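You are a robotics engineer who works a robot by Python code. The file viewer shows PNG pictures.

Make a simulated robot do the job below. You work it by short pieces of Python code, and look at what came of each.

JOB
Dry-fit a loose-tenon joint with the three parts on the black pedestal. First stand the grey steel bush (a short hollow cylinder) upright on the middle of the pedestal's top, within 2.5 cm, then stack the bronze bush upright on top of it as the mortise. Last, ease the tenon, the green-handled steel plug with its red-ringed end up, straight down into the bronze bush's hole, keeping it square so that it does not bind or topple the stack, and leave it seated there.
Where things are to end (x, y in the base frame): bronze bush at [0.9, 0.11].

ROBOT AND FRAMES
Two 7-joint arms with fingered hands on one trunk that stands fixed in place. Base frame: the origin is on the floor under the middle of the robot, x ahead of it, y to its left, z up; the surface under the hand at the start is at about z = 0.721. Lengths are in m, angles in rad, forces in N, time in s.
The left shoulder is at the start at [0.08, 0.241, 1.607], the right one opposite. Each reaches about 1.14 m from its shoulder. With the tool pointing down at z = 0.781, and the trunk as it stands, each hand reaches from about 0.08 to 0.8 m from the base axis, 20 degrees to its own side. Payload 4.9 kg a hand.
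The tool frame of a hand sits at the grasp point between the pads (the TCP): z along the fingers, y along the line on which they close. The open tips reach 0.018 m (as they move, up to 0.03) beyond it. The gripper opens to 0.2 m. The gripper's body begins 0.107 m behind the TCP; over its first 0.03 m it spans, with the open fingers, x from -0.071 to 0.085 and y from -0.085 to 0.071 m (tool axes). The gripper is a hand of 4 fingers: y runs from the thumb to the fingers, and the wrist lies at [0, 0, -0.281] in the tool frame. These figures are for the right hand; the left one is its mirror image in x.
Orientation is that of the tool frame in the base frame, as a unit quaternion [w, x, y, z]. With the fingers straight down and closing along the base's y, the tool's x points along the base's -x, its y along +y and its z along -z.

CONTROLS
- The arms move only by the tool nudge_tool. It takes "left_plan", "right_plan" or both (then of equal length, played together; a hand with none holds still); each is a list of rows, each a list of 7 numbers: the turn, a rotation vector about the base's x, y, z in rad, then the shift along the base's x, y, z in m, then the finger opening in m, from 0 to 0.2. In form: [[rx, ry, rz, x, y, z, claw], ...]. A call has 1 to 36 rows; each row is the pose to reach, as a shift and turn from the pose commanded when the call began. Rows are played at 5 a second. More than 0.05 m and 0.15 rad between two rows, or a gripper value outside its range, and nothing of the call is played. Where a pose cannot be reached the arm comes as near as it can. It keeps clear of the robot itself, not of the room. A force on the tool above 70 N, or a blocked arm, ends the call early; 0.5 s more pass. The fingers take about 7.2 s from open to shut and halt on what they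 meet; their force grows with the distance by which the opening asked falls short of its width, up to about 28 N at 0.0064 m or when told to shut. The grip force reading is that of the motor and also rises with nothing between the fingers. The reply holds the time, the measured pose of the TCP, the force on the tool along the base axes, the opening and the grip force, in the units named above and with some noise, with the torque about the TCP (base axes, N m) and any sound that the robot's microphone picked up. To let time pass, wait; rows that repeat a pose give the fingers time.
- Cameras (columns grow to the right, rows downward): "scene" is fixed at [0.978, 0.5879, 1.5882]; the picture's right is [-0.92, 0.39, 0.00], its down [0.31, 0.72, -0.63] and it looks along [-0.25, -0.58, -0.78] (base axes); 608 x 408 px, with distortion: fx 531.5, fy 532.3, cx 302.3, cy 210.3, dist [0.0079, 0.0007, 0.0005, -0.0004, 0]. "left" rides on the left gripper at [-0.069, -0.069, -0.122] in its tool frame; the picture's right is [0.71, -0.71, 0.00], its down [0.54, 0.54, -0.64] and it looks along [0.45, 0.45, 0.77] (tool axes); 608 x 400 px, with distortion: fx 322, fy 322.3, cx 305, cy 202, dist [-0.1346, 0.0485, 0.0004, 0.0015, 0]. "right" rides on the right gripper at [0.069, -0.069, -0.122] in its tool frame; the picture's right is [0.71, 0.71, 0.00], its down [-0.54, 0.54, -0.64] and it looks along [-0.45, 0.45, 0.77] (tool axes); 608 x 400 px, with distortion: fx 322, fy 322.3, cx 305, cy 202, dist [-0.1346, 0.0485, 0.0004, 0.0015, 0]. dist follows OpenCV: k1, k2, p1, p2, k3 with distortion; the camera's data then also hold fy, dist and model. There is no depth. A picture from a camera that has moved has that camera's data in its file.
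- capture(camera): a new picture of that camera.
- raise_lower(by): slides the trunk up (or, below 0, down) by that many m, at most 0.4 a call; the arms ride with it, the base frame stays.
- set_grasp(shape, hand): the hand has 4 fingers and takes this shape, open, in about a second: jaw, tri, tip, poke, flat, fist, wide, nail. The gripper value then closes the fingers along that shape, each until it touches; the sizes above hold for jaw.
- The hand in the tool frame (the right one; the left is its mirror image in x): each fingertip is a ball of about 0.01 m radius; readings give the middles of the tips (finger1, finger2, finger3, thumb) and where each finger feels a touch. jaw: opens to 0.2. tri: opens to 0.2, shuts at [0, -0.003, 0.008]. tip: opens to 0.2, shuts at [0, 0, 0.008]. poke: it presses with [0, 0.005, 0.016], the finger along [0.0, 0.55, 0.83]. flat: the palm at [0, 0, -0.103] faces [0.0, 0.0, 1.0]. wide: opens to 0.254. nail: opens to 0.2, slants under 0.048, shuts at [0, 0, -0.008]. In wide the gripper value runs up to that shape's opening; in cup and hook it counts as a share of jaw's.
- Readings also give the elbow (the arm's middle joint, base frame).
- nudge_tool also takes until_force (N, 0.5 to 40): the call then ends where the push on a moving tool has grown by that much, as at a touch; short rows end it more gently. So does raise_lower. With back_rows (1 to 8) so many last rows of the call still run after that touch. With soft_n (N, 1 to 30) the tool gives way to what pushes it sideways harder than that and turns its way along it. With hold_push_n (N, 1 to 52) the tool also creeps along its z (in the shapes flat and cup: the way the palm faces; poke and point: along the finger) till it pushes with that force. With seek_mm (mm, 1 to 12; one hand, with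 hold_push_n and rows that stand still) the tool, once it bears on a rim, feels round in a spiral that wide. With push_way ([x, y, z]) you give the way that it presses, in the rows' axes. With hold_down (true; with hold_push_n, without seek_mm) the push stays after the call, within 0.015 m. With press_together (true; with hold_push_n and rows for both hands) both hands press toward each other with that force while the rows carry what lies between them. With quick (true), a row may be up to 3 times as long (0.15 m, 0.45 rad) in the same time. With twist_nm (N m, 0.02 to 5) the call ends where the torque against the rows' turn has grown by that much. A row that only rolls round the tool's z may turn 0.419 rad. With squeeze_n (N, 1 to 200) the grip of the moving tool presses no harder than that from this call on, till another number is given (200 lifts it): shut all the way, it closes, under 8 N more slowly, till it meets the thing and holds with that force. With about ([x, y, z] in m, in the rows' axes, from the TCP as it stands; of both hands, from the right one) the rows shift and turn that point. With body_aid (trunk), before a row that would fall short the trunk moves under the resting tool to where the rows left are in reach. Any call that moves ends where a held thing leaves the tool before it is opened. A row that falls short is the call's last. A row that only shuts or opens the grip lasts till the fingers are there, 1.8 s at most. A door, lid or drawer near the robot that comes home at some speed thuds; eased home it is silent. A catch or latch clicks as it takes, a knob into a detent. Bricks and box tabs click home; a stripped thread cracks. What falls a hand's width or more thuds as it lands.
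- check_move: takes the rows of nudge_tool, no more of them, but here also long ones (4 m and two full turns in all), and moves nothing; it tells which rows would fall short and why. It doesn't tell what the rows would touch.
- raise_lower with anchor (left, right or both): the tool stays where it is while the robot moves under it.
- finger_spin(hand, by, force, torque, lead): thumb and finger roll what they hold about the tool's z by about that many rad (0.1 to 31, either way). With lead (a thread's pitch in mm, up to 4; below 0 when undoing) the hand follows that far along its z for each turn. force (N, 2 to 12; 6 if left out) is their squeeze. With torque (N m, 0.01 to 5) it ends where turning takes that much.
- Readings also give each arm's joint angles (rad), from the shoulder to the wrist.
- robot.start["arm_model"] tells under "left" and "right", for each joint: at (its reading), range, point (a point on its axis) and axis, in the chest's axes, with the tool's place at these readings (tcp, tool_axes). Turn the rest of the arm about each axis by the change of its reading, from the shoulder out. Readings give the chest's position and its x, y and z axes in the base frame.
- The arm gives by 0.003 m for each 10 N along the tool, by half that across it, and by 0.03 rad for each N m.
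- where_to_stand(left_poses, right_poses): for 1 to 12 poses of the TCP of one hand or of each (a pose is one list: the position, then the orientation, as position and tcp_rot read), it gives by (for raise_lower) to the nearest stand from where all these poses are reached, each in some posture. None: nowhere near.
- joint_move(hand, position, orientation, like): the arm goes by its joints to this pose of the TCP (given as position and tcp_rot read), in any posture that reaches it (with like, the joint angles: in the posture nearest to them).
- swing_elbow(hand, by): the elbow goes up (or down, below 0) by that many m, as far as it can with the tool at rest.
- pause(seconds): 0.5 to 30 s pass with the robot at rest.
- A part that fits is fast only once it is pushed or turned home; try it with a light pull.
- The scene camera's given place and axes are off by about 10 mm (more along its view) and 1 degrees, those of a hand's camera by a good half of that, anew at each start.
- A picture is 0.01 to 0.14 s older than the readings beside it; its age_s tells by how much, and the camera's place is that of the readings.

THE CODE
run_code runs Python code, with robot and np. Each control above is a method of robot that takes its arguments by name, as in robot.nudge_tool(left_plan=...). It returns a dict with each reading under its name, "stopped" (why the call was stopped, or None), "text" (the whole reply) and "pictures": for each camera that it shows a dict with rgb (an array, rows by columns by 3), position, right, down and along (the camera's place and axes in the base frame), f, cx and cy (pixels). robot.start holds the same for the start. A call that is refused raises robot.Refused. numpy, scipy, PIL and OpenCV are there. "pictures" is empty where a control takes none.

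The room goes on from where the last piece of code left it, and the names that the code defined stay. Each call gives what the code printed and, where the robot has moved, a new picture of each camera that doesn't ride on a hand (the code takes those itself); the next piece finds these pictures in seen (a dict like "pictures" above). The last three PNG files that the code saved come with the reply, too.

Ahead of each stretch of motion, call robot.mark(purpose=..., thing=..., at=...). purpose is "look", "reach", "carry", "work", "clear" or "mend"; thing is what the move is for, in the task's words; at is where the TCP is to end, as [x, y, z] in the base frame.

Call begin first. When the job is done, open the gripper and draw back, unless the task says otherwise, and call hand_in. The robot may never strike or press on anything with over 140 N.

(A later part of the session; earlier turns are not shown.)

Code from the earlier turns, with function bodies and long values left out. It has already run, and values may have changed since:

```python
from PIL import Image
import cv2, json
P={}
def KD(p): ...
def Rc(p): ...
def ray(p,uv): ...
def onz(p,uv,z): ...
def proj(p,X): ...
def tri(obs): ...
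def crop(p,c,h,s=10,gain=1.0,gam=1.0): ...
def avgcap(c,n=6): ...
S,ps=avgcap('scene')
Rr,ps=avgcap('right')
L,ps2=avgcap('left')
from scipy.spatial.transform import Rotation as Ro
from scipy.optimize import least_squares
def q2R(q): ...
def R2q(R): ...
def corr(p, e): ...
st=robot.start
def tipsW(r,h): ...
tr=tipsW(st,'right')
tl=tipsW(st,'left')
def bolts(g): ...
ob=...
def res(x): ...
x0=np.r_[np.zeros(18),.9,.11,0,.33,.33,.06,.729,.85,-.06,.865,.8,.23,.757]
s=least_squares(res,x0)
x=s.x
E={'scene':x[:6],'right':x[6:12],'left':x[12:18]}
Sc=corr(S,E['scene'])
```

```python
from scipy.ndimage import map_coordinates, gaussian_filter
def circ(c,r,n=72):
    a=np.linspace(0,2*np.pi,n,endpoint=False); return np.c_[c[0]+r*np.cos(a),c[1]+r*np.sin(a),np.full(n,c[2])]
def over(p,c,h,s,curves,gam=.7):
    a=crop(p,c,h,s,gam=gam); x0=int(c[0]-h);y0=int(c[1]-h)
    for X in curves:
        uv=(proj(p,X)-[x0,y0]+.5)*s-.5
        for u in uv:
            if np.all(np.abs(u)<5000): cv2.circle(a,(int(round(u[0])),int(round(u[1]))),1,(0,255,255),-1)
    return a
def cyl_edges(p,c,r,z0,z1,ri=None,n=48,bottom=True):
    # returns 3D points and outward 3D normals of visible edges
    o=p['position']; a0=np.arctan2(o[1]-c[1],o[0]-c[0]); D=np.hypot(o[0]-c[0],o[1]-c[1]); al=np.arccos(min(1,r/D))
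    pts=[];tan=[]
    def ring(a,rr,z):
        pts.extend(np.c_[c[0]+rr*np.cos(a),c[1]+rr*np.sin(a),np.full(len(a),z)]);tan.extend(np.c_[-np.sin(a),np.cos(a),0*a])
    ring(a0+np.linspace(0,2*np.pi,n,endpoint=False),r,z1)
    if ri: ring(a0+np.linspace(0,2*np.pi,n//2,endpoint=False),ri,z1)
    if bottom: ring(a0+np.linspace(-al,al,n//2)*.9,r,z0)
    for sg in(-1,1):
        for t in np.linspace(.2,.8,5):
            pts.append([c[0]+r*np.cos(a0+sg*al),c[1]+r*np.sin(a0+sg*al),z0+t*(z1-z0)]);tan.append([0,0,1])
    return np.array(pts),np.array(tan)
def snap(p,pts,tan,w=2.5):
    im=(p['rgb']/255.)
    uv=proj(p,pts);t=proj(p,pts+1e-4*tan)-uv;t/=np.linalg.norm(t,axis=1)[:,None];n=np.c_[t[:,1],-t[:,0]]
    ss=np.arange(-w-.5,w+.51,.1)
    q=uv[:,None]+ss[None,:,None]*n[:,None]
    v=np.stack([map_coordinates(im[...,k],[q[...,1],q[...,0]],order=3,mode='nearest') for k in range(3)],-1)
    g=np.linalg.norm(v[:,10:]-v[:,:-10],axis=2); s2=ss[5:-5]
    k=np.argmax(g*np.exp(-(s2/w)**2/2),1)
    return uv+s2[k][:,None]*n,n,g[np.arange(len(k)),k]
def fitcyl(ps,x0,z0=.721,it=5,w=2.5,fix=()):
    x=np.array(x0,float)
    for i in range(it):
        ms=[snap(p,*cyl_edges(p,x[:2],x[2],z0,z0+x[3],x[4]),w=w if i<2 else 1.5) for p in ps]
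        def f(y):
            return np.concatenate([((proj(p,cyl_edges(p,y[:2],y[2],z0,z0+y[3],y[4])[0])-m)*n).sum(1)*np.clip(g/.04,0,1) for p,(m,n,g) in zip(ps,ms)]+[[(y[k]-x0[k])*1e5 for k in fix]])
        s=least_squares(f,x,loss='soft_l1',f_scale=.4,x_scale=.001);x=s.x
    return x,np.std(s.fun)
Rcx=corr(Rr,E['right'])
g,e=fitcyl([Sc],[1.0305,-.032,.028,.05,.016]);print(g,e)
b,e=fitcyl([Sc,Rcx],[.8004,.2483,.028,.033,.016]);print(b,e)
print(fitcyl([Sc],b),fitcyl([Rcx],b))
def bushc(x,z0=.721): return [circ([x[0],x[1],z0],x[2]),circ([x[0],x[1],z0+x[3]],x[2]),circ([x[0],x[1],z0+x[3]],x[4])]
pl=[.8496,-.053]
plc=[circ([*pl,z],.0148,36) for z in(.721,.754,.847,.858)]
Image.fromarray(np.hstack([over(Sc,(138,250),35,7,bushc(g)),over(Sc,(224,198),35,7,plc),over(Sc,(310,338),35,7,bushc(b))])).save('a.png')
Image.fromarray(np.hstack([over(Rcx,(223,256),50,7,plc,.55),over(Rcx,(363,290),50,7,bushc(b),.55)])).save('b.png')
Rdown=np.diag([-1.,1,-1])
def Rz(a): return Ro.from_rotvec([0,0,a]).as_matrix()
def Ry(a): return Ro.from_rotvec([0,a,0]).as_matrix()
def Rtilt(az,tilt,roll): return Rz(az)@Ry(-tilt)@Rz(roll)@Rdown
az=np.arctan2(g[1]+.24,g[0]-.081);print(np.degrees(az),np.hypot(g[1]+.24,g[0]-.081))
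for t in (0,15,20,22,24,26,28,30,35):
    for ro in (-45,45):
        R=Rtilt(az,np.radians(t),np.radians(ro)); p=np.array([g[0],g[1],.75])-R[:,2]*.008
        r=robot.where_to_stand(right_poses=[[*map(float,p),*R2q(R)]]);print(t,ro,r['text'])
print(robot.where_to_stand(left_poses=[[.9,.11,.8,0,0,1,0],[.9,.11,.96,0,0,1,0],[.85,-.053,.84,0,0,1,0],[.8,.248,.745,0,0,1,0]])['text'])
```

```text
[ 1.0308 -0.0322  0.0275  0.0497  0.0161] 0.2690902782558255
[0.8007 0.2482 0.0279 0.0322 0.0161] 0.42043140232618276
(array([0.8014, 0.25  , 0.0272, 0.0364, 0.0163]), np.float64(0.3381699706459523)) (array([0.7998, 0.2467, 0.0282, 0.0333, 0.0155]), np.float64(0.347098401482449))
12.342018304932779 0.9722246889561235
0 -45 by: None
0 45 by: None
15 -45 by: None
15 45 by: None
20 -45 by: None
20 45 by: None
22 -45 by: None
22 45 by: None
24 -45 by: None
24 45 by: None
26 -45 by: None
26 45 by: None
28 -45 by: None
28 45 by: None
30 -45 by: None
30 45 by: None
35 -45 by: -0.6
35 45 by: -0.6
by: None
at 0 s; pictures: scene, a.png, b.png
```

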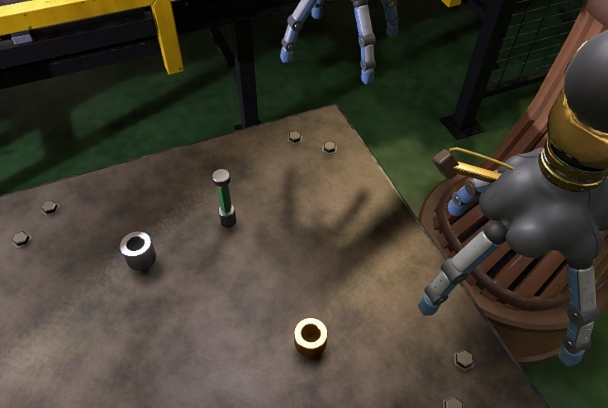

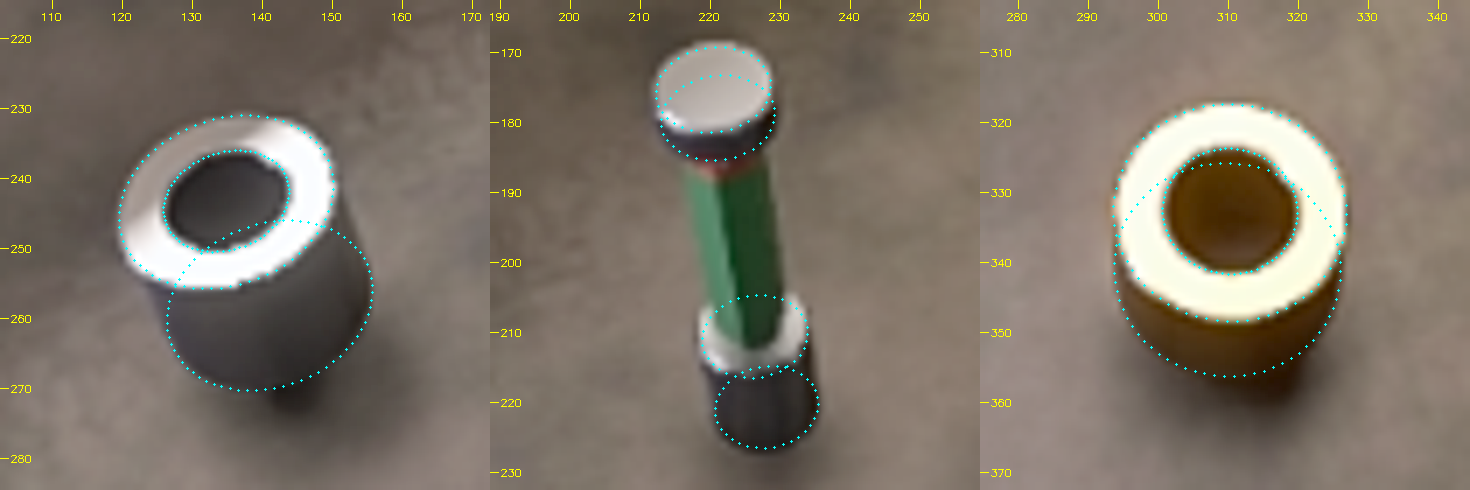

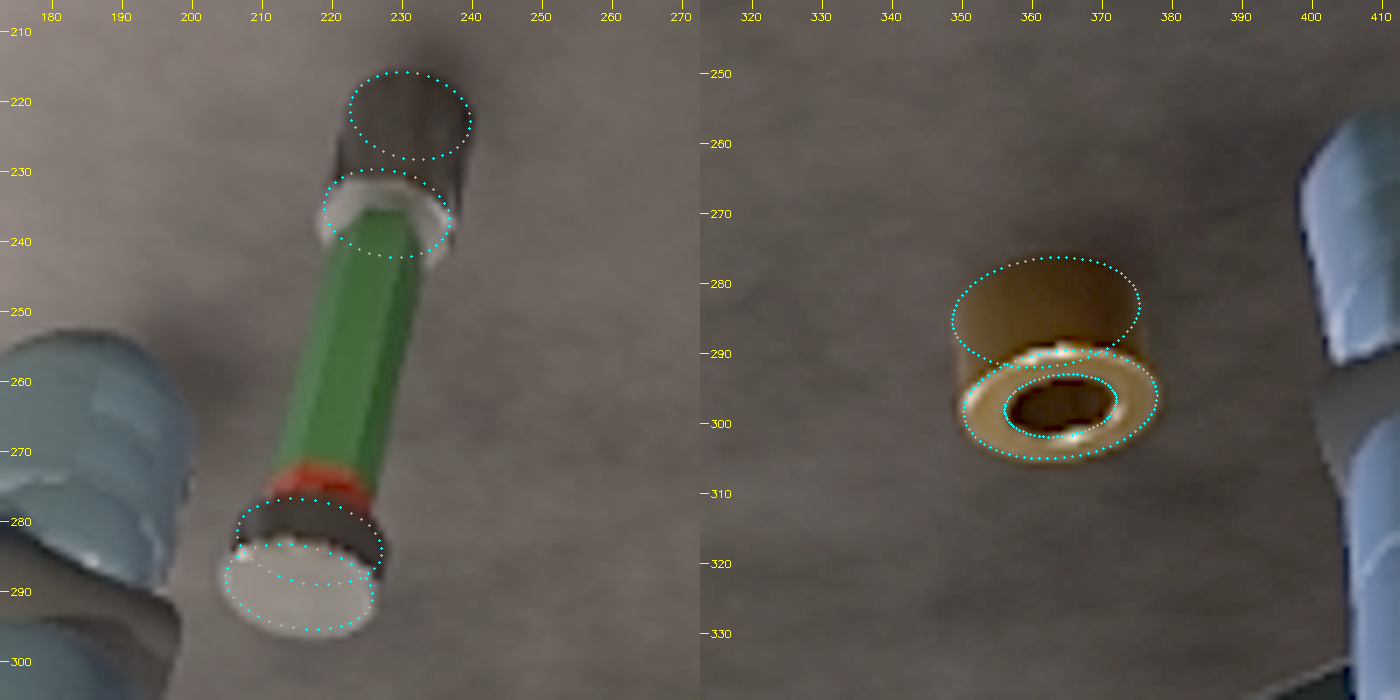

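```python
AM=robot.start['arm_model']
def fk(h,q):
    m=AM[h];R=np.eye(3);t=np.zeros(3);pts=[]
    for i in range(7):
        a=np.array(m['axis'][i]);a/=np.linalg.norm(a);p=np.array(m['point'][i])
        pts.append(R@p+t)
        Ri=Ro.from_rotvec(a*(q[i]-m['at'][i])).as_matrix()
        t=R@(p-Ri@p)+t;R=R@Ri
    return R@np.array(m['tcp'])+t,R@np.array(m['tool_axes']).T,np.array(pts)
for e in (0.035,.1,.2,.3,.4,.5,.6,.8,1.):
    q=list(AM['right']['at']);q[3]=e;p,R,pts=fk('right',q);print(e,np.linalg.norm(pts[5]-pts[1]))
for xx in (.84,.86,.87,.88,.89,.9,.91):
    print(xx,[robot.where_to_stand(left_poses=[[xx,.11,z,0,0,1,0]])['text'] for z in (.78,.87,.95)])
def wts(h,p,R): return robot.where_to_stand(**{h+'_poses':[[*map(float,p),*R2q(R)]]})['text']
for t in (24,26,28,30,31,32,33,34,36,40,45):
    R=Rtilt(az,np.radians(t),np.radians(-45)); p=np.array([g[0],g[1],.75])-R[:,2]*.008
    rv=Ro.from_matrix(R@q2R(st['right_tcp_rot']).T).as_rotvec()
    print(t,wts('right',p,R),robot.check_move(right_plan=[[*map(float,rv),*map(float,p-st['right_position']),.1]])['text'])
print(robot.check_move(left_plan=[[0,0,0,.9-.6058,.11-.3871,.8-1.0362,.1]])['text'])
```

```text
0.035 0.8613649205349713
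0.1 0.8631102015021486
0.2 0.8640176914203799
0.3 0.8627689712191383
0.4 0.8593671767884746
0.5 0.8538208514344358
0.6 0.8461439256609367
0.8 0.8244807210273855
1.0 0.7945951913240166
0.84 ['by: -0.5', 'by: -0.4', 'by: -0.3']
0.86 ['by: -0.5', 'by: -0.4', 'by: -0.3']
0.87 ['by: -0.5', 'by: -0.4', 'by: -0.3']
0.88 ['by: -0.5', 'by: -0.4', 'by: -0.3']
0.89 ['by: None', 'by: None', 'by: None']
0.9 ['by: None', 'by: None', 'by: None']
0.91 ['by: None', 'by: None', 'by: None']
24 by: None right hand would fall short: row 1 (row 1: the arm is stretched; short by 0.205 m and 0.279 rad; the last pose is in reach with the trunk moved by -0.5 m; with body_aid the robot looks for a place from which the rows are in reach)
right fingertips at the last pose, as now bent (base frame): [[0.944, 0.027, 0.719], [1.082, 0.057, 0.782], [1.115, -0.094, 0.782], [0.977, -0.125, 0.719]]
26 by: None right hand would fall short: row 1 (row 1: the arm is stretched; short by 0.2 m and 0.262 rad; the last pose is in reach with the trunk moved by -0.45 m; with body_aid the robot looks for a place from which the rows are in reach)
right fingertips at the last pose, as now bent (base frame): [[0.945, 0.027, 0.717], [1.08, 0.057, 0.785], [1.113, -0.094, 0.785], [0.978, -0.124, 0.717]]
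28 by: None right hand would fall short: row 1 (row 1: the arm is stretched; short by 0.196 m and 0.279 rad; the last pose is in reach with the trunk moved by -0.4 m; with body_aid the robot looks for a place from which the rows are in reach)
right fingertips at the last pose, as now bent (base frame): [[0.946, 0.027, 0.714], [1.079, 0.057, 0.787], [1.112, -0.094, 0.787], [0.979, -0.124, 0.714]]
30 by: None right hand would fall short: row 1 (row 1: the arm is stretched; short by 0.19 m and 0.262 rad; the last pose is in reach with the trunk moved by -0.4 m; with body_aid the robot looks for a place from which the rows are in reach)
right fingertips at the last pose, as now bent (base frame): [[0.948, 0.028, 0.712], [1.078, 0.056, 0.789], [1.111, -0.094, 0.79], [0.98, -0.124, 0.712]]
31 by: None right hand would fall short: row 1 (row 1: the arm is stretched; short by 0.189 m and 0.262 rad; the last pose is in reach with the trunk moved by -0.35 m; with body_aid the robot looks for a place from which the rows are in reach)
right fingertips at the last pose, as now bent (base frame): [[0.948, 0.028, 0.711], [1.077, 0.056, 0.791], [1.11, -0.095, 0.791], [0.981, -0.124, 0.711]]
32 by: -0.6 right hand would fall short: row 1 (row 1: the arm is stretched; short by 0.186 m and 0.262 rad; the last pose is in reach with the trunk moved by -0.35 m; with body_aid the robot looks for a place from which the rows are in reach)
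right fingertips at the last pose, as now bent (base frame): [[0.949, 0.028, 0.71], [1.077, 0.056, 0.792], [1.11, -0.095, 0.792], [0.982, -0.123, 0.71]]
33 by: -0.6 right hand would fall short: row 1 (row 1: the arm is stretched; short by 0.184 m and 0.279 rad; the last pose is in reach with the trunk moved by -0.35 m; with body_aid the robot looks for a place from which the rows are in reach)
right fingertips at the last pose, as now bent (base frame): [[0.95, 0.028, 0.709], [1.076, 0.056, 0.793], [1.109, -0.095, 0.793], [0.982, -0.123, 0.708]]
34 by: -0.6 right hand would fall short: row 1 (row 1: the arm is stretched; short by 0.182 m and 0.279 rad; the last pose is in reach with the trunk moved by -0.35 m; with body_aid the robot looks for a place from which the rows are in reach)
right fingertips at the last pose, as now bent (base frame): [[0.951, 0.028, 0.707], [1.075, 0.056, 0.794], [1.108, -0.095, 0.794], [0.983, -0.123, 0.707]]
36 by: -0.6 right hand would fall short: row 1 (row 1: the arm is stretched; short by 0.178 m and 0.279 rad; the last pose is in reach with the trunk moved by -0.3 m; with body_aid the robot looks for a place from which the rows are in reach)
right fingertips at the last pose, as now bent (base frame): [[0.952, 0.029, 0.705], [1.074, 0.055, 0.796], [1.107, -0.095, 0.796], [0.985, -0.123, 0.705]]
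40 by: -0.6 right hand would fall short: row 1 (row 1: the arm is stretched; short by 0.171 m and 0.279 rad; the last pose is in reach with the trunk moved by -0.3 m; with body_aid the robot looks for a place from which the rows are in reach)
right fingertips at the last pose, as now bent (base frame): [[0.955, 0.029, 0.701], [1.07, 0.055, 0.8], [1.103, -0.096, 0.801], [0.988, -0.122, 0.701]]
45 by: -0.6 right hand would fall short: row 1 (row 1: the arm is stretched; short by 0.163 m and 0.297 rad; the last pose is in reach with the trunk moved by -0.3 m; with body_aid the robot looks for a place from which the rows are in reach)
right fingertips at the last pose, as now bent (base frame): [[0.96, 0.03, 0.696], [1.066, 0.054, 0.805], [1.099, -0.097, 0.806], [0.992, -0.121, 0.696]]
left hand would fall short: row 1 (row 1: the arm is stretched; short by 0.139 m and 0.0 rad; the last pose is in reach with the trunk moved by -0.3 m; with body_aid the robot looks for a place from which the rows are in reach)
left fingertips at the last pose, as now bent (base frame): [[1.011, 0.11, 0.792], [0.9, 0.22, 0.792], [0.791, 0.11, 0.792], [0.901, 0.0, 0.792]]
at 0 s; pictures: scene
```

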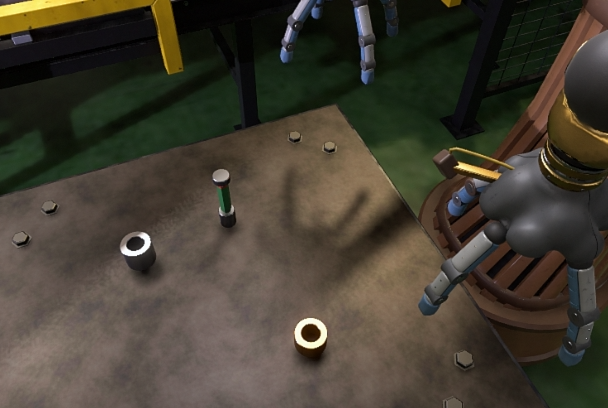

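```python
from scipy.interpolate import PchipInterpolator
last=dict(st)
CMD={h:[np.array(st[h+'_position'],float),Rdown.copy(),.2] for h in('left','right')}
def show(r,hs=('left','right')):
    print('t',r['t'],'stopped:',r['stopped'],'chest',r.get('chest position'))
    for l in r['text'].split('\n'):
        if l.startswith('t:') or l.startswith('chest'): continue
        if (l.startswith('left_') and 'left' not in hs) or (l.startswith('right_') and 'right' not in hs): continue
        print('  ',l)
def bez(pts,s):
    pts=[np.array(p,float) for p in pts]
    while len(pts)>1: pts=[a*(1-s)+b*s for a,b in zip(pts,pts[1:])]
    return pts[0]
def plan(h,p,R=None,w=None,ctrl=(),n=None,step=.035,rstep=.12,ease=True,rspan=(0,1)):
    p0,R0,w0=CMD[h]; R=R0 if R is None else R; w=w0 if w is None else w
    rv=Ro.from_matrix(R@R0.T).as_rotvec()
    ss=np.linspace(0,1,400);cur=np.array([bez([p0,*ctrl,p],s) for s in ss])
    ln=np.r_[0,np.cumsum(np.linalg.norm(np.diff(cur,axis=0),axis=1))]+ss*1e-9
    k=1.25 if ease else 1
    if n is None: n=max(2,int(np.ceil(k*max(ln[-1]/step,np.linalg.norm(rv)/rstep/(rspan[1]-rspan[0])))))
    rows=[]
    for i in range(1,n+1):
        t=i/n
        u=t if not ease else (t*t/.32 if t<.2 else 1-(1-t)**2/.32 if t>.8 else (t-.1)/.8)
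        q=bez([p0,*ctrl,p],np.interp(u*ln[-1],ln,ss))
        ur=np.clip((u-rspan[0])/(rspan[1]-rspan[0]),0,1)
        rows.append([*map(float,rv*ur),*map(float,q-p0),float(w)])
    return rows
def go(quiet=False,**kw):
    global last
    hs=[h for h in('left','right') if h+'_plan' in kw]
    r=robot.nudge_tool(**kw); last=r
    for h in hs:
        row=kw[h+'_plan'][-1]
        if r['stopped'] is None:
            CMD[h]=[CMD[h][0]+row[3:6],Ro.from_rotvec(row[:3]).as_matrix()@CMD[h][1],row[6]]
        else:
            CMD[h]=[np.array(r[h+'_position']),CMD[h][1] if np.linalg.norm(row[:3])<1e-6 else q2R(r[h+'_tcp_rot']),row[6]]
    if not quiet: show(r,hs)
    for h in hs: print('cmd',h,CMD[h][0],'err',np.array(r[h+'_position'])-CMD[h][0],'roterr',Ro.from_matrix(q2R(r[h+'_tcp_rot'])@CMD[h][1].T).as_rotvec())
    return r
def big(p,name,gam=.7,s=2):
    Image.fromarray((255*(p['rgb']/255.)**gam).astype(np.uint8)).resize((int(p['rgb'].shape[1]*s),int(p['rgb'].shape[0]*s)),Image.BICUBIC).save(name)
Rg=Rtilt(az,np.radians(24),np.radians(135))
pre1=np.array([.925,-.055,.995])
rows=plan('right',pre1,Rg,.085,rstep=.135)
print(len(rows),robot.check_move(right_plan=rows)['text'])
print('leg foot',onz(Sc,(247,126),0),'fence',onz(Sc,(462,127),0),'yellow',onz(Sc,(175,72),.75),onz(Sc,(175,72),.9))
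print('left black edge on floor',onz(L,(75,150),0),onz(L,(420,350),0))
```

```text
24 right hand would fall short: row 22, 23, 24 (row 22: joint 7 at its end (1 is at the shoulder); short by 0.011 m and 0.07 rad; another posture of the arm reaches the last pose; with body_aid the robot looks for a place from which the rows are in reach)
right fingertips at the last pose, as now bent (base frame): [[1.012, -0.116, 1.02], [0.874, -0.146, 0.957], [0.841, 0.005, 0.957], [0.979, 0.036, 1.02]]
leg foot [ 0.5123 -1.0518 -0.    ] fence [-0.3424 -0.6892  0.    ] yellow [ 0.8304 -0.5216  0.75  ] [ 0.8559 -0.3197  0.9   ]
left black edge on floor [0.9152 1.5055 0.    ] [-1.7875  1.456   0.    ]
at 0 s; pictures: scene
```

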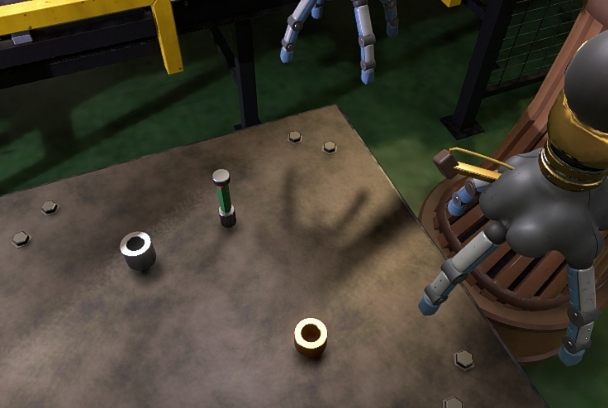

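```python
Rg=Rtilt(az,np.radians(24),np.radians(-135))
rows=plan('right',pre1,Rg,.085,rstep=.125)
c=robot.check_move(right_plan=rows)['text'];print(len(rows),c)
if 'would fall short' not in c:
    robot.mark(purpose='reach',thing='grey steel bush',at=[1.024,-.034,.769])
    r=go(right_plan=rows)
    print(r['pictures'].keys())
    R1,_=avgcap('right',3); big(R1,'a.png',.6); r1=r
    S1,_=avgcap('scene',3)
```

```text
22 every row is in reach
right fingertips at the last pose, as now bent (base frame): [[0.979, 0.035, 1.02], [1.012, -0.116, 1.02], [0.874, -0.146, 0.957], [0.841, 0.005, 0.957]]
t 5.6 stopped: None chest [0.0075, 0.0015, 1.6069]
   right_position: [0.9233, -0.0561, 0.9954]
   right_tcp_rot: [0.06, 0.858, 0.47, 0.2]
   right_contact_force: [-0.1, 0.1, 0.7]
   right_moment: [0.01, 0.0, -0.02]
   right_width: 0.0852
   right_grip_force: 0.1
   right_shape: jaw
   right_fingertips: [[0.0516, -0.001, 0.0078], [0.0006, 0.0517, 0.0077], [-0.0514, 0.0003, 0.0083], [-0.0009, -0.0515, 0.0079]]
   right_joint angles: [-0.281, 0.74, 0.152, 0.815, -0.082, -1.126, 0.735]
   right_elbow: [0.4, -0.156, 1.3055]
   right joints allow a turn about the tool's z of: [2.443, -4.014]
   trunk travel left (down, up): [-0.625, 0.215]
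cmd right [ 0.925 -0.055  0.995] err [-0.0017 -0.0011  0.0004] roterr [-0.0025 -0.0023  0.0009]
dict_keys([])
at 6 s; pictures: scene, a.png
```

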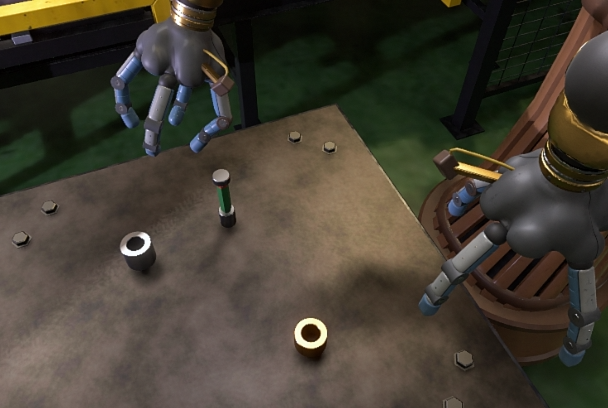

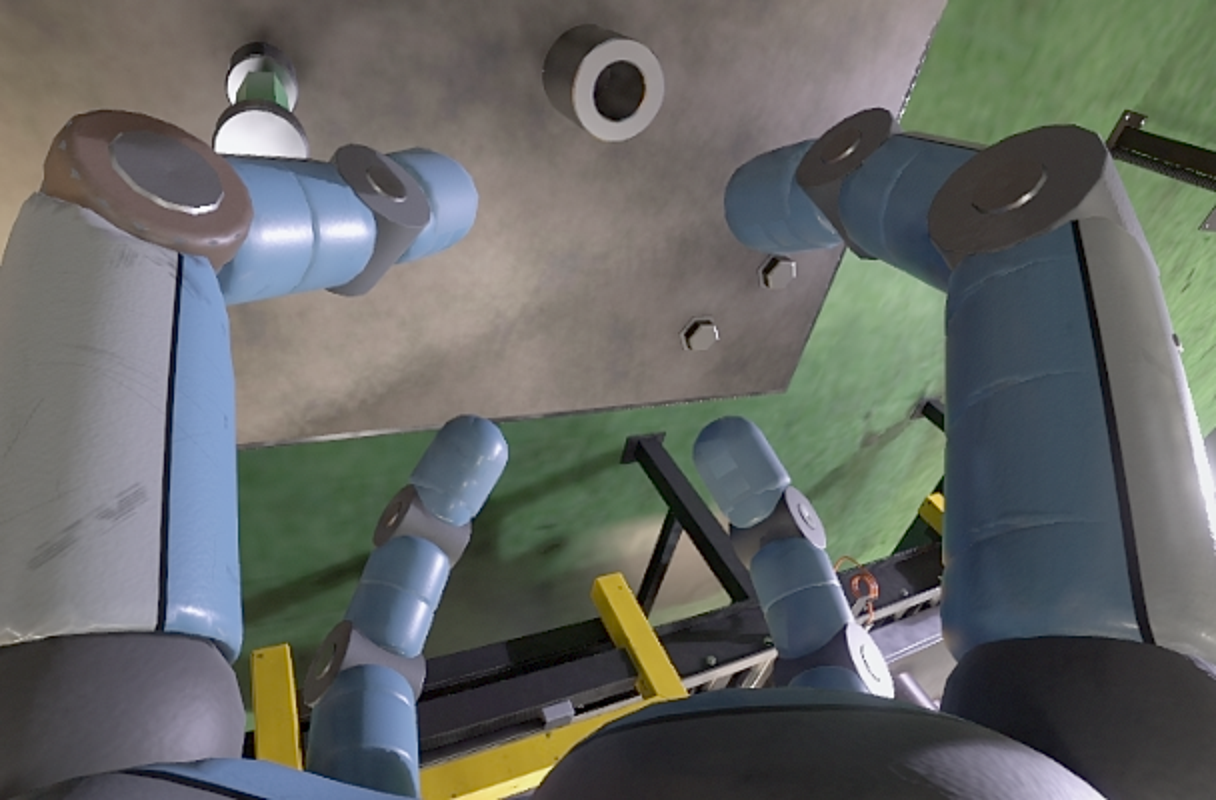

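```python
R1c=corr(R1,E['right'])
print(onz(R1c,(309,45),.771))
g1,e=fitcyl([R1c],[*onz(R1c,(309,45),.771)[:2],.0275,.05,.016]);print(g1,e)
B=bolts(x[18:25]);print(proj(R1c,[B[1,-1,0],B[1,-1,1]]))
t1=tipsW(r1,'right');print(proj(corr(S1,E['scene']),t1),proj(R1c,t1))
Image.fromarray(np.hstack([over(R1c,(301,42),38,7,bushc(g1)),over(R1c,(130,52),38,7,plc),over(R1c,(370,152),38,7,[[B[1,-1,0],B[1,-1,1]]])])).save('a.png')
def ball(p,c,r=.01):
    d=c-p['position'];D=np.linalg.norm(d);d/=D;u=np.cross(d,[.3,.2,1]);u/=np.linalg.norm(u);v=np.cross(d,u)
    a=np.linspace(0,2*np.pi,48,endpoint=False)
    return c-d*r*r/D+r*np.sqrt(1-r*r/D/D)*(np.outer(np.cos(a),u)+np.outer(np.sin(a),v))
Image.fromarray(np.hstack([over(R1c,(300,165),110,4,[ball(R1c,t) for t in t1]),over(corr(S1,E['scene']),(165,125),55,8,[ball(Sc,t) for t in t1])])).save('b.png')
```

```text
[ 1.0263 -0.0283  0.771 ]
[ 1.027  -0.0287  0.0274  0.0494  0.0161] 0.33283890958965856
[[352.1344 170.5249]
 [390.9948 138.8581]]
[[154.1228 149.146 ]
 [132.8413 121.7927]
 [174.1702 119.6081]
 [195.5581 144.7086]] [[386.4268 106.6984]
 [367.8031 227.6609]
 [241.0981 227.1795]
 [219.7023 109.1394]]
at 6 s; pictures: a.png, b.png
```

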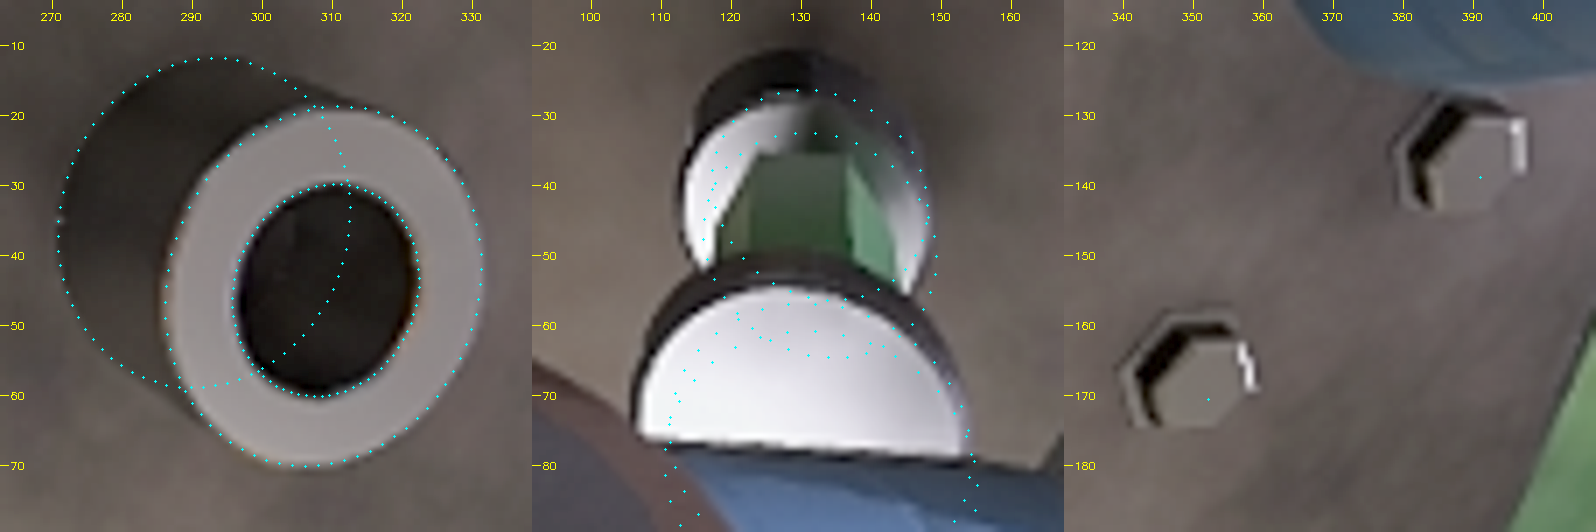

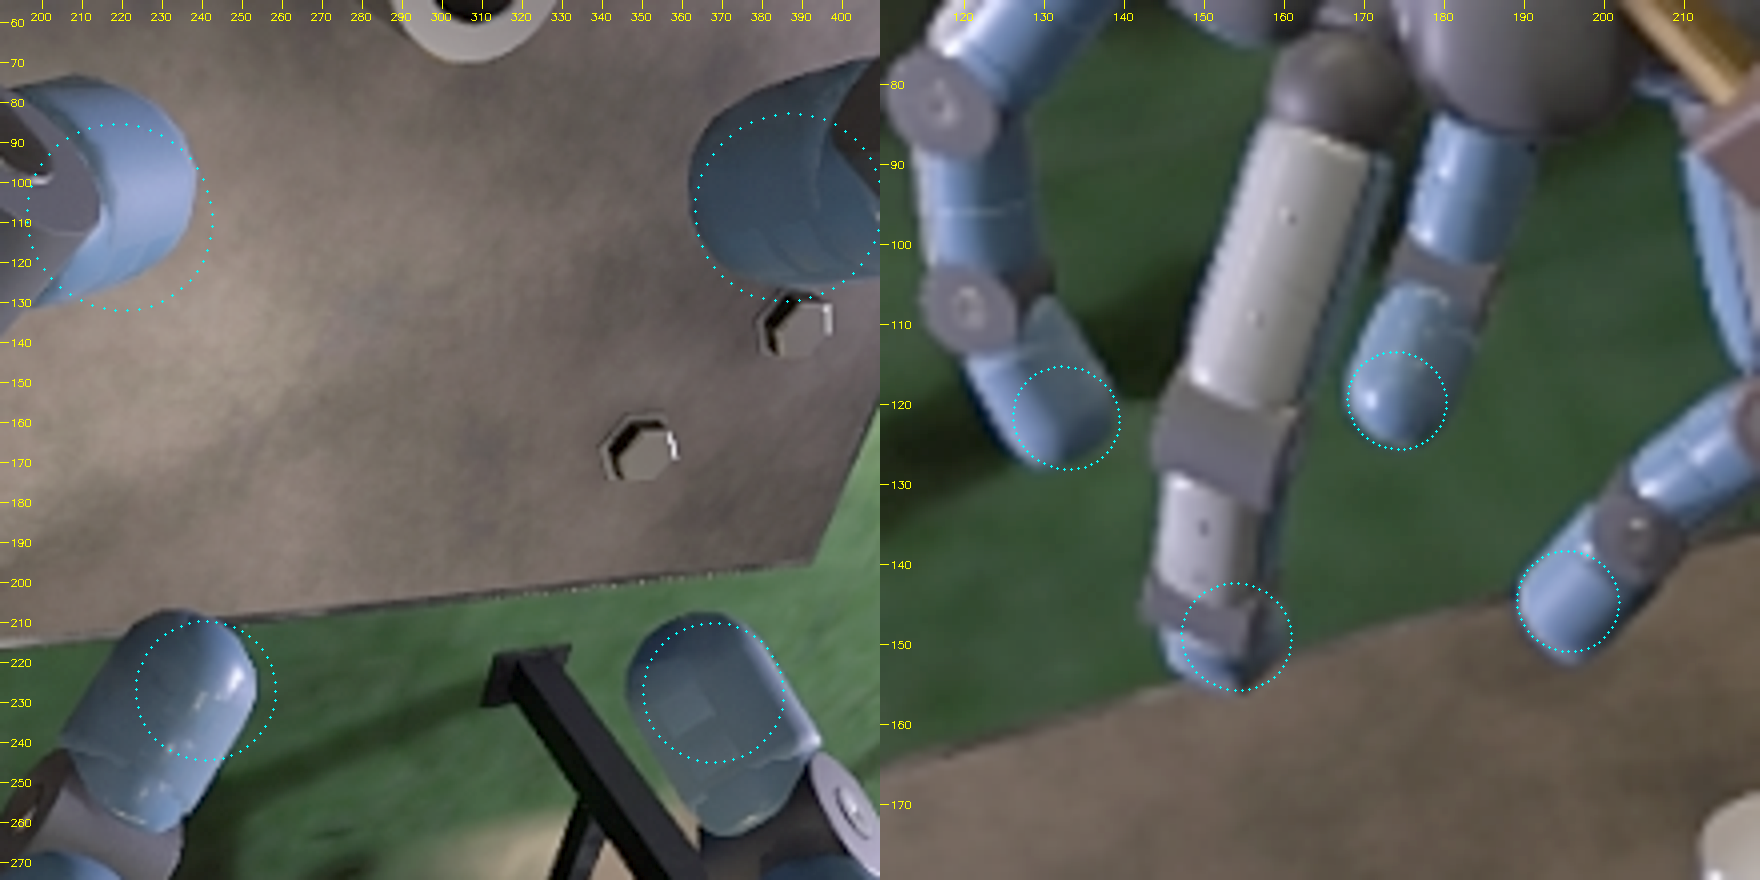

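```python
# generic bundle: views name->(camera, picture); point observations (view, point name, uv, sigma)
V={'S':('scene',S),'R':('right',Rr),'L':('left',L),'R1':('right',R1)}
OB=[(c,k,uv,.5) for c in ob for k,uv in ob[c]]
OB+=[('S','pt',(220.4,175),.5),('R','pt',(215.3,289.5),.5),('S','bt',(310.4,332.7),.4),('R','bt',(364,297.3),.4),
     ('S','pb',(227.8,221.3),.8),('R','pb',(231,222),.8),
     ('S','gt',tuple(proj(Sc,[g[0],g[1],.721+g[3]])[0]),.3),('S','gb',tuple(proj(Sc,[g[0],g[1],.721])[0]),.5),
     ('R1','gt',tuple(proj(R1c,[g1[0],g1[1],.721+g1[3]])[0]),.3),('R1','gb',tuple(proj(R1c,[g1[0],g1[1],.721])[0]),.5),
     ('R1',(1,-1,0),(350.9,168.3),.5),('R1',(1,-1,1),(390,137),.5),('R1','pt',(130.3,77),1.2),('R1','pb',(130.3,37),1.2)]
KN=[('S',X,uv,1.5) for X,uv in zip(tr,[(392,30.5),(367,77),(286,56.5),(316.3,13)])]+[('S',X,uv,2) for X,uv in zip(tl[[0,1,3]],[(427.5,305.5),(570,354),(456.5,207)])]
KN+=[('S',X,uv,1.) for X,uv in zip(t1,[(152.3,148.7),(131.8,121.2),(174,119.2),(195.5,145.5)])]
def nomtips(r,h):
    T=np.array(r[h+'_fingertips']);T=np.array([[T[0,0],0,.008],[0,T[1,1],.008],[T[2,0],0,.008],[0,T[3,1],.008]])
    return np.array(r[h+'_position'])+T@q2R(r[h+'_tcp_rot']).T
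KN+=[('R1',X,uv,1.8) for X,uv in zip(nomtips(r1,'right'),[(385,102.5),(364.5,225.3),(236,224.5),(215.5,102)])]
def pts_of(y):
    Pn=bolts(y[:7]);zt=y[16]
    for k,i in(('p',7),('b',10),('g',13)): Pn[k+'t']=y[i:i+3];Pn[k+'b']=np.r_[y[i:i+2],zt]
    Pn['Gt']=np.r_[y[17:19],y[15]];Pn['Gb']=np.r_[y[17:19],zt]
    Pn['Bt']=np.r_[y[19:21],y[15]+y[12]-zt];Pn['Bb']=np.r_[y[19:21],y[15]]
    return Pn
PRI=[]
def bundle():
    global E,Y,VC
    hv=[k for k in V if V[k][0]!='scene']
    def cams(x):
        Em={'scene':x[:6],'right':x[6:12],'left':x[12:18]}
        C0={k:corr(p,Em[c]) for k,(c,p) in V.items()}
        C=dict(C0)
        for i,k in enumerate(hv): C[k]=corr(C0[k],x[39+6*i:45+6*i])
        return Em,C0,C
    def res(x):
        Em,C0,C=cams(x);y=x[18:39];Pn=pts_of(y);r=[]
        for v,k,uv,s in OB: r+=list((proj(C[v],Pn[k])[0]-uv)/s)
        for v,X,uv,s in KN: r+=list((proj(C0[v],X)[0]-uv)/s)
        r+=list(x[:3]/[.007,.007,.012])+list(x[3:6]/.012)+list(x[6:9]/.004)+list(x[9:12]/.007)+list(x[12:15]/.004)+list(x[15:18]/.007)
        r+=[(y[6]-y[16]-.008)/.002,y[2]/.02,(y[16]-.721)/.0015]+list((y[17:21]-[.9,.11,.9,.11])/.1)
        r+=[(y[i]-v)/s for i,v,s in PRI]
        r+=list((x[39:].reshape(-1,6)/([.0006]*3+[.0018]*3)).ravel())
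        return np.array(r)
    x0=np.r_[E['scene'],E['right'],E['left'],.905,.108,0,.331,.331,.06,.729,.85,-.053,.858,.8,.248,.754,1.028,-.03,.771,.721,.9,.11,.9,.11,np.zeros(6*len(hv))]
    s=least_squares(res,x0,x_scale=.001);E,_,VC=cams(s.x);Y=s.x[18:39]
    sd=np.sqrt(np.diag(np.linalg.inv(s.jac.T@s.jac)))
    print('cost',s.cost,'n',len(s.fun)-len(x0),'max',np.abs(s.fun).max(),np.abs(s.fun).argmax());print(E)
    for n,a,b_ in(('ped',0,7),('plug',7,10),('bronze',10,13),('grey',13,16),('top',16,17),('G',17,19),('B',19,21)): print(n,Y[a:b_],sd[18+a:18+b_])
    print(dict(zip(hv,s.x[39:].reshape(-1,6))))
bundle()
```

```text
cost 12.660558752789512 n 68 max 1.3972562930866046 89
{'scene': array([ 0.0093,  0.0094,  0.0028,  0.0122, -0.0078,  0.0055]), 'right': array([ 0.002 ,  0.0056,  0.0013,  0.0011, -0.0083,  0.0041]), 'left': array([-0.0023,  0.0003,  0.003 ,  0.002 ,  0.0036, -0.0007])}
ped [ 0.9045  0.1097 -0.0019  0.3299  0.3297  0.0601  0.7306] [0.0009 0.0009 0.0021 0.0007 0.0007 0.0004 0.0011]
plug [ 0.8493 -0.0511  0.859 ] [0.0007 0.0007 0.0011]
bronze [0.7999 0.2489 0.7539] [0.001  0.0011 0.0013]
grey [ 1.0292 -0.0307  0.7711] [0.0008 0.0009 0.0012]
top [0.7214] [0.001]
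G [0.9  0.11] [0.1 0.1]
B [0.9  0.11] [0.1 0.1]
{'R': array([-0.0002, -0.    , -0.0001, -0.0003,  0.0001,  0.0001]), 'L': array([-0.0001,  0.    ,  0.0001,  0.0001,  0.0002, -0.    ]), 'R1': array([-0.    ,  0.0001, -0.0001,  0.0003, -0.0003,  0.0001])}
at 6 s; pictures: none, as the robot has not moved
```

```python
robot.mark(purpose='reach',thing='grey steel bush',at=[1.026,-.031,.76])
r=robot.raise_lower(by=-.35,anchor='both');show(r);last=r
```

```text
t 6.4 stopped: None chest [0.0086, 0.0022, 1.604]
   left_position: [0.6066, 0.3883, 1.0368]
   left_tcp_rot: [-0.001, 0.0, 1.0, 0.0]
   left_contact_force: [-0.1, 0.0, -0.1]
   left_moment: [0.03, 0.01, -0.01]
   left_width: 0.1997
   left_grip_force: 0.0
   left_shape: jaw
   left_fingertips: [[-0.1103, -0.0001, 0.0086], [0.0002, 0.1107, 0.0077], [0.1102, -0.0004, 0.0076], [-0.0006, -0.1095, 0.0079]]
   left_joint angles: [0.166, 0.251, 0.127, 1.763, -0.033, -2.009, 1.267]
   left_elbow: [0.228, 0.2723, 1.1807]
   left hand out of reach, approached as far as the arm can: row 1
   right_position: [0.9242, -0.0563, 0.9964]
   right_tcp_rot: [0.06, 0.858, 0.47, 0.2]
   right_contact_force: [1.4, -0.8, 0.1]
   right_moment: [0.04, 0.02, 0.01]
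   right_width: 0.0852
   right_grip_force: 0.0
   right_shape: jaw
   right_fingertips: [[0.0516, -0.001, 0.0078], [0.0006, 0.0517, 0.0077], [-0.0514, 0.0003, 0.0083], [-0.0009, -0.0515, 0.0079]]
   right_joint angles: [-0.286, 0.74, 0.162, 0.829, -0.087, -1.136, 0.73]
   right_elbow: [0.399, -0.1529, 1.3004]
   trunk travel left (down, up): [-0.622, 0.218]
at 6 s; pictures: scene
```

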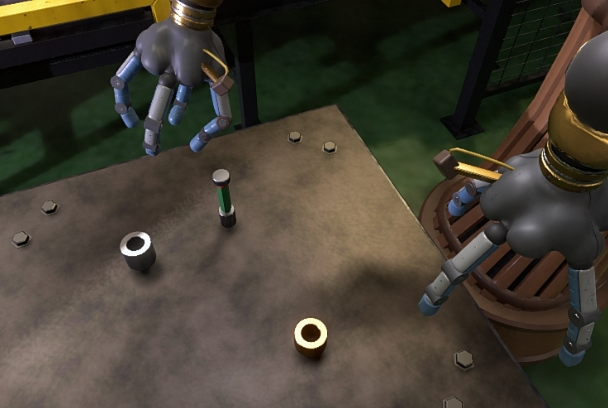

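```python
CH=np.array(st['chest axes']).T
def fkw(h,q,cz):
    p,R,pts=fk(h,q);c=np.array([.0075,.0018,cz]);return c+CH@p,CH@R,c+pts@CH.T
def ik(h,q,p,R,cz,it=12):
    q=np.array(q,float)
    for i in range(it):
        p0,R0,_=fkw(h,q,cz);e=np.r_[p-p0,Ro.from_matrix(R@R0.T).as_rotvec()]
        if np.linalg.norm(e)<1e-4:break
        J=np.zeros((6,7))
        for j in range(7):
            d=q.copy();d[j]+=1e-5;p1,R1_,_=fkw(h,d,cz);J[:,j]=np.r_[p1-p0,Ro.from_matrix(R1_@R0.T).as_rotvec()]/1e-5
        q+=J.T@np.linalg.solve(J@J.T+1e-5*np.eye(6),e)
    return q,np.linalg.norm(e)
def swing(h,q,dz,cz):
    p,R,pts=fkw(h,q,cz);z0=pts[3,2];q=np.array(q,float)
    for k in range(200):
        p0,R0,pt=fkw(h,q,cz)
        if pt[3,2]-z0>=dz:break
        J=np.zeros((6,7));gz=np.zeros(7)
        for j in range(7):
            d=q.copy();d[j]+=1e-5;p1,R1_,pt1=fkw(h,d,cz);J[:,j]=np.r_[p1-p0,Ro.from_matrix(R1_@R0.T).as_rotvec()]/1e-5;gz[j]=pt1[3,2]-pt[3,2]
        nn=np.linalg.svd(J)[2][-1];q+=.03*nn*np.sign(nn@gz);q,_=ik(h,q,p,R,cz)
    return q
def sim(h,q,cz,seq):
    for name,p,R,c2 in seq:
        p0,R0,_=fkw(h,q,cz);rv=Ro.from_matrix(R@R0.T).as_rotvec();m=0
        for t in np.linspace(0,1,11)[1:]:
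            q,e=ik(h,q,p0+(np.array(p)-p0)*t,Ro.from_rotvec(rv*t).as_matrix()@R0,cz+(c2-cz)*t);m=min(m,q[5])
        cz=c2;print('  ',name,q.round(2),'minq6 %.2f'%m,'elbow',fkw(h,q,cz)[2][3].round(3),'e %.4f'%e)
    return q
ql=last['left_joint angles']
for dz in (.08,.15,.22):
    q=swing('left',ql,dz,1.604);print(dz,q,fkw('left',q,1.604)[2][3])
    sim('left',q,1.604,[('anch',[.606,.387,1.036],Rdown,1.254),('ride',[.606,.387,.878],Rdown,1.096),('hover',[.8,.249,.82],Rdown,1.096),('bronze',[.8,.249,.745],Rdown,1.096),('over',[.9,.11,.82],Rdown,1.096),('up',[.89,.1,.91],Rdown,1.096),('plug',[.85,-.051,.83],Rdown,1.096),('ins',[.9,.11,.94],Rdown,1.096)])
gp=np.array([1.0292,-.0307,.751])-Rg[:,2]*.008
Rg2=Rz(np.radians(10))@Rg
sim('right',last['right_joint angles'],1.604,[('anch',pre1,Rg,1.096),('grasp',gp,Rg,1.096),('place',[.9,.11,.76],Rg2,1.096),('up',[.87,.1,.92],Rg2,1.096),('away',[.85,-.33,.95],Rz(-.3)@Rg,1.096)])
```

```text
0.08 [-0.7148  0.6899  1.4622  1.763  -0.7017 -1.7861  0.6744] [0.3264 0.0843 1.2619]
   anch [-0.44  1.06  0.94  1.96 -1.22 -2.29  0.35] minq6 -2.29 elbow [0.459 0.101 1.055] e 0.0000
   ride [-0.44  1.06  0.94  1.96 -1.22 -2.29  0.35] minq6 -2.29 elbow [0.459 0.101 0.897] e 0.0000
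   hover [-0.53  1.19  1.01  1.37 -1.04 -1.99  0.96] minq6 -2.27 elbow [0.464 0.057 0.95 ] e 0.0000
   bronze [-0.55  1.11  1.07  1.36 -0.98 -1.9   0.99] minq6 -1.98 elbow [0.449 0.059 0.913] e 0.0001
   over [-0.47  1.37  1.01  0.77 -1.02 -1.79  1.39] minq6 -1.90 elbow [0.493 0.073 1.03 ] e 0.0000
   up [-0.49  1.47  0.97  0.79 -1.06 -1.9   1.39] minq6 -1.90 elbow [0.493 0.063 1.075] e 0.0001
   plug [-0.69  1.37  1.01  0.82 -1.02 -1.82  1.57] minq6 -1.90 elbow [ 0.445 -0.014  1.029] e 0.0000
   ins [-0.43  1.54  0.97  0.68 -1.06 -1.91  1.42] minq6 -1.91 elbow [0.503 0.085 1.103] e 0.0000
0.15 [-0.714   0.9356  1.6842  1.763  -0.9241 -1.5939  0.4918] [0.3788 0.0392 1.3349]
   anch [-0.58  1.28  1.19  1.96 -1.43 -2.02  0.27] minq6 -2.02 elbow [0.466 0.038 1.142] e 0.0000
   ride [-0.58  1.28  1.19  1.96 -1.43 -2.02  0.27] minq6 -2.02 elbow [0.466 0.038 0.984] e 0.0000
   hover [-0.61  1.34  1.24  1.37 -1.27 -1.84  0.88] minq6 -2.01 elbow [0.464 0.025 1.005] e 0.0000
   bronze [-0.62  1.25  1.3   1.36 -1.2  -1.75  0.91] minq6 -1.83 elbow [0.454 0.027 0.967] e 0.0001
   over [-0.51  1.45  1.24  0.77 -1.25 -1.71  1.35] minq6 -1.75 elbow [0.491 0.06  1.056] e 0.0000
   up [-0.53  1.55  1.2   0.79 -1.29 -1.82  1.35] minq6 -1.82 elbow [0.488 0.05  1.102] e 0.0001
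   plug [-0.73  1.45  1.23  0.82 -1.25 -1.73  1.53] minq6 -1.81 elbow [ 0.439 -0.027  1.058] e 0.0000
   ins [-0.47  1.6   1.19  0.68 -1.29 -1.83  1.38] minq6 -1.83 elbow [0.498 0.075 1.126] e 0.0000
0.22 [-0.6709  1.1273  1.8385  1.763  -1.0755 -1.4173  0.3783] [0.4195 0.0251 1.4022]
   anch [-0.64  1.49  1.37  1.96 -1.57 -1.79  0.26] minq6 -1.79 elbow [0.464 0.008 1.227] e 0.0000
   ride [-0.64  1.49  1.37  1.96 -1.57 -1.79  0.26] minq6 -1.79 elbow [0.464 0.008 1.069] e 0.0000
   hover [-0.64  1.47  1.43  1.37 -1.44 -1.69  0.85] minq6 -1.78 elbow [0.464 0.009 1.057] e 0.0000
   bronze [-0.64  1.39  1.49  1.36 -1.38 -1.61  0.86] minq6 -1.68 elbow [0.46  0.012 1.018] e 0.0001
   over [-0.52  1.52  1.43  0.77 -1.44 -1.63  1.34] minq6 -1.63 elbow [0.489 0.054 1.08 ] e 0.0000
   up [-0.55  1.62  1.39  0.79 -1.48 -1.74  1.33] minq6 -1.74 elbow [0.484 0.044 1.127] e 0.0001
   plug [-0.75  1.53  1.42  0.82 -1.44 -1.65  1.51] minq6 -1.73 elbow [ 0.436 -0.034  1.084] e 0.0000
   ins [-0.49  1.66  1.38  0.68 -1.48 -1.76  1.37] minq6 -1.76 elbow [0.494 0.07  1.146] e 0.0000
   anch [-0.28  1.22  0.13  1.16 -0.13 -1.96  0.71] minq6 -1.96 elbow [ 0.501 -0.123  0.983] e 0.0000
   grasp [-0.25  1.26  0.14  0.46 -0.12 -1.29  0.76] minq6 -1.91 elbow [ 0.508 -0.138  0.998] e 0.0000
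   place [-0.46  0.95  0.11  1.08 -0.08 -1.61  0.75] minq6 -1.61 elbow [ 0.432 -0.071  0.87 ] e 0.0000
   up [-0.47  1.09  0.1   1.24 -0.1  -1.9   0.74] minq6 -1.90 elbow [ 0.455 -0.057  0.925] e 0.0000
   away [-0.03  1.    0.22  1.57 -0.19 -2.13  0.6 ] minq6 -2.13 elbow [ 0.481 -0.238  0.89 ] e 0.0000
at 6 s; pictures: none, as the robot has not moved
```

```python
wait=np.array([.72,.40,1.036])
def ikswiv(h,q,p,R,cz,q3):
    q=np.array(q,float);q,_=ik(h,q,p,R,cz,30)
    for k in range(300):
        if abs(q[2]-q3)<.01:break
        q[2]+=np.clip(q3-q[2],-.08,.08);q,_=ik(h,q,p,R,cz)
    return q
for q3 in(-1.2,-1.45,-1.65):
    q=ikswiv('left',ql,wait,Rdown,1.604,q3);print(q3,q,fkw('left',q,1.604)[2][3])
    print('  path',[fkw('left',np.array(ql)*(1-t)+q*t,1.604)[0].round(3) for t in(.25,.5,.75)])
    sim('left',q,1.604,[('anch',wait,Rdown,1.234),('ride',wait-[0,0,.14],Rdown,1.094),('hover',[.8,.249,.82],Rdown,1.094),('bronze',[.8,.249,.745],Rdown,1.094),('over',[.9,.11,.82],Rdown,1.094),('up',[.89,.1,.91],Rdown,1.094),('plug',[.85,-.051,.83],Rdown,1.094),('ins',[.9,.11,.94],Rdown,1.094)])
```

```text
-1.2 [ 0.9109  0.7851 -1.1928  1.3753  0.7228 -1.6896  1.8229] [0.3127 0.4767 1.2986]
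  path [array([0.694, 0.342, 1.077]), array([0.744, 0.323, 1.096]), array([0.753, 0.34 , 1.082])]
   anch [ 0.8   1.17 -0.87  1.59  1.08 -2.21  2.04] minq6 -2.21 elbow [0.399 0.523 1.085] e 0.0000
   ride [ 0.8   1.17 -0.87  1.59  1.08 -2.21  2.04] minq6 -2.21 elbow [0.399 0.523 0.945] e 0.0000
   hover [ 0.53  1.16 -0.94  1.37  0.98 -2.03  2.14] minq6 -2.20 elbow [0.461 0.424 0.937] e 0.0000
   bronze [ 0.55  1.07 -1.    1.36  0.92 -1.94  2.11] minq6 -2.03 elbow [0.445 0.422 0.9  ] e 0.0001
   over [ 0.13  1.36 -0.94  0.77  0.95 -1.82  2.05] minq6 -1.93 elbow [0.525 0.268 1.023] e 0.0000
   up [ 0.12  1.45 -0.91  0.79  0.99 -1.93  2.09] minq6 -1.93 elbow [0.53  0.264 1.067] e 0.0001
   plug [-0.05  1.35 -0.94  0.82  0.96 -1.85  2.28] minq6 -1.93 elbow [0.521 0.186 1.021] e 0.0000
   ins [ 0.1   1.52 -0.9   0.68  0.99 -1.93  2.03] minq6 -1.93 elbow [0.531 0.253 1.097] e 0.0000
-1.45 [ 0.9651  0.9444 -1.4422  1.3753  0.933  -1.5589  1.9428] [0.3236 0.519  1.3462]
  path [array([0.722, 0.321, 1.101]), array([0.778, 0.287, 1.13 ]), array([0.778, 0.308, 1.104])]
   anch [ 0.91  1.33 -1.1   1.59  1.3  -2.03  2.13] minq6 -2.03 elbow [0.381 0.565 1.144] e 0.0000
   ride [ 0.91  1.33 -1.1   1.59  1.3  -2.03  2.13] minq6 -2.03 elbow [0.381 0.565 1.004] e 0.0000
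   hover [ 0.61  1.3  -1.18  1.37  1.21 -1.88  2.22] minq6 -2.02 elbow [0.46  0.459 0.988] e 0.0000
   bronze [ 0.62  1.21 -1.24  1.36  1.14 -1.8   2.2 ] minq6 -1.88 elbow [0.449 0.457 0.95 ] e 0.0001
   over [ 0.18  1.43 -1.17  0.77  1.18 -1.74  2.1 ] minq6 -1.80 elbow [0.527 0.283 1.047] e 0.0000
   up [ 0.17  1.53 -1.13  0.79  1.22 -1.85  2.13] minq6 -1.85 elbow [0.529 0.28  1.093] e 0.0001
   plug [-0.01  1.43 -1.17  0.82  1.19 -1.76  2.33] minq6 -1.84 elbow [0.527 0.201 1.048] e 0.0000
   ins [ 0.14  1.58 -1.13  0.68  1.22 -1.86  2.07] minq6 -1.86 elbow [0.53  0.266 1.118] e 0.0000
-1.65 [ 0.9703  1.0955 -1.6414  1.3753  1.1131 -1.4199  2.0278] [0.3398 0.5456 1.3969]
  path [array([0.748, 0.297, 1.124]), array([0.806, 0.244, 1.162]), array([0.796, 0.271, 1.121])]
   anch [ 0.97  1.49 -1.3   1.59  1.49 -1.85  2.16] minq6 -1.85 elbow [0.367 0.588 1.208] e 0.0000
   ride [ 0.97  1.49 -1.3   1.59  1.49 -1.85  2.16] minq6 -1.85 elbow [0.367 0.588 1.068] e 0.0000
   hover [ 0.65  1.43 -1.38  1.37  1.4  -1.73  2.26] minq6 -1.84 elbow [0.46  0.479 1.041] e 0.0000
   bronze [ 0.66  1.35 -1.44  1.36  1.33 -1.65  2.25] minq6 -1.72 elbow [0.454 0.476 1.002] e 0.0001
   over [ 0.2   1.5  -1.37  0.77  1.38 -1.66  2.12] minq6 -1.66 elbow [0.528 0.291 1.072] e 0.0000
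   up [ 0.19  1.6  -1.33  0.79  1.42 -1.76  2.15] minq6 -1.76 elbow [0.528 0.289 1.118] e 0.0001
   plug [ 0.02  1.51 -1.37  0.82  1.39 -1.68  2.35] minq6 -1.76 elbow [0.529 0.21  1.075] e 0.0000
   ins [ 0.16  1.65 -1.32  0.68  1.43 -1.79  2.09] minq6 -1.79 elbow [0.528 0.274 1.139] e 0.0000
at 6 s; pictures: none, as the robot has not moved
```

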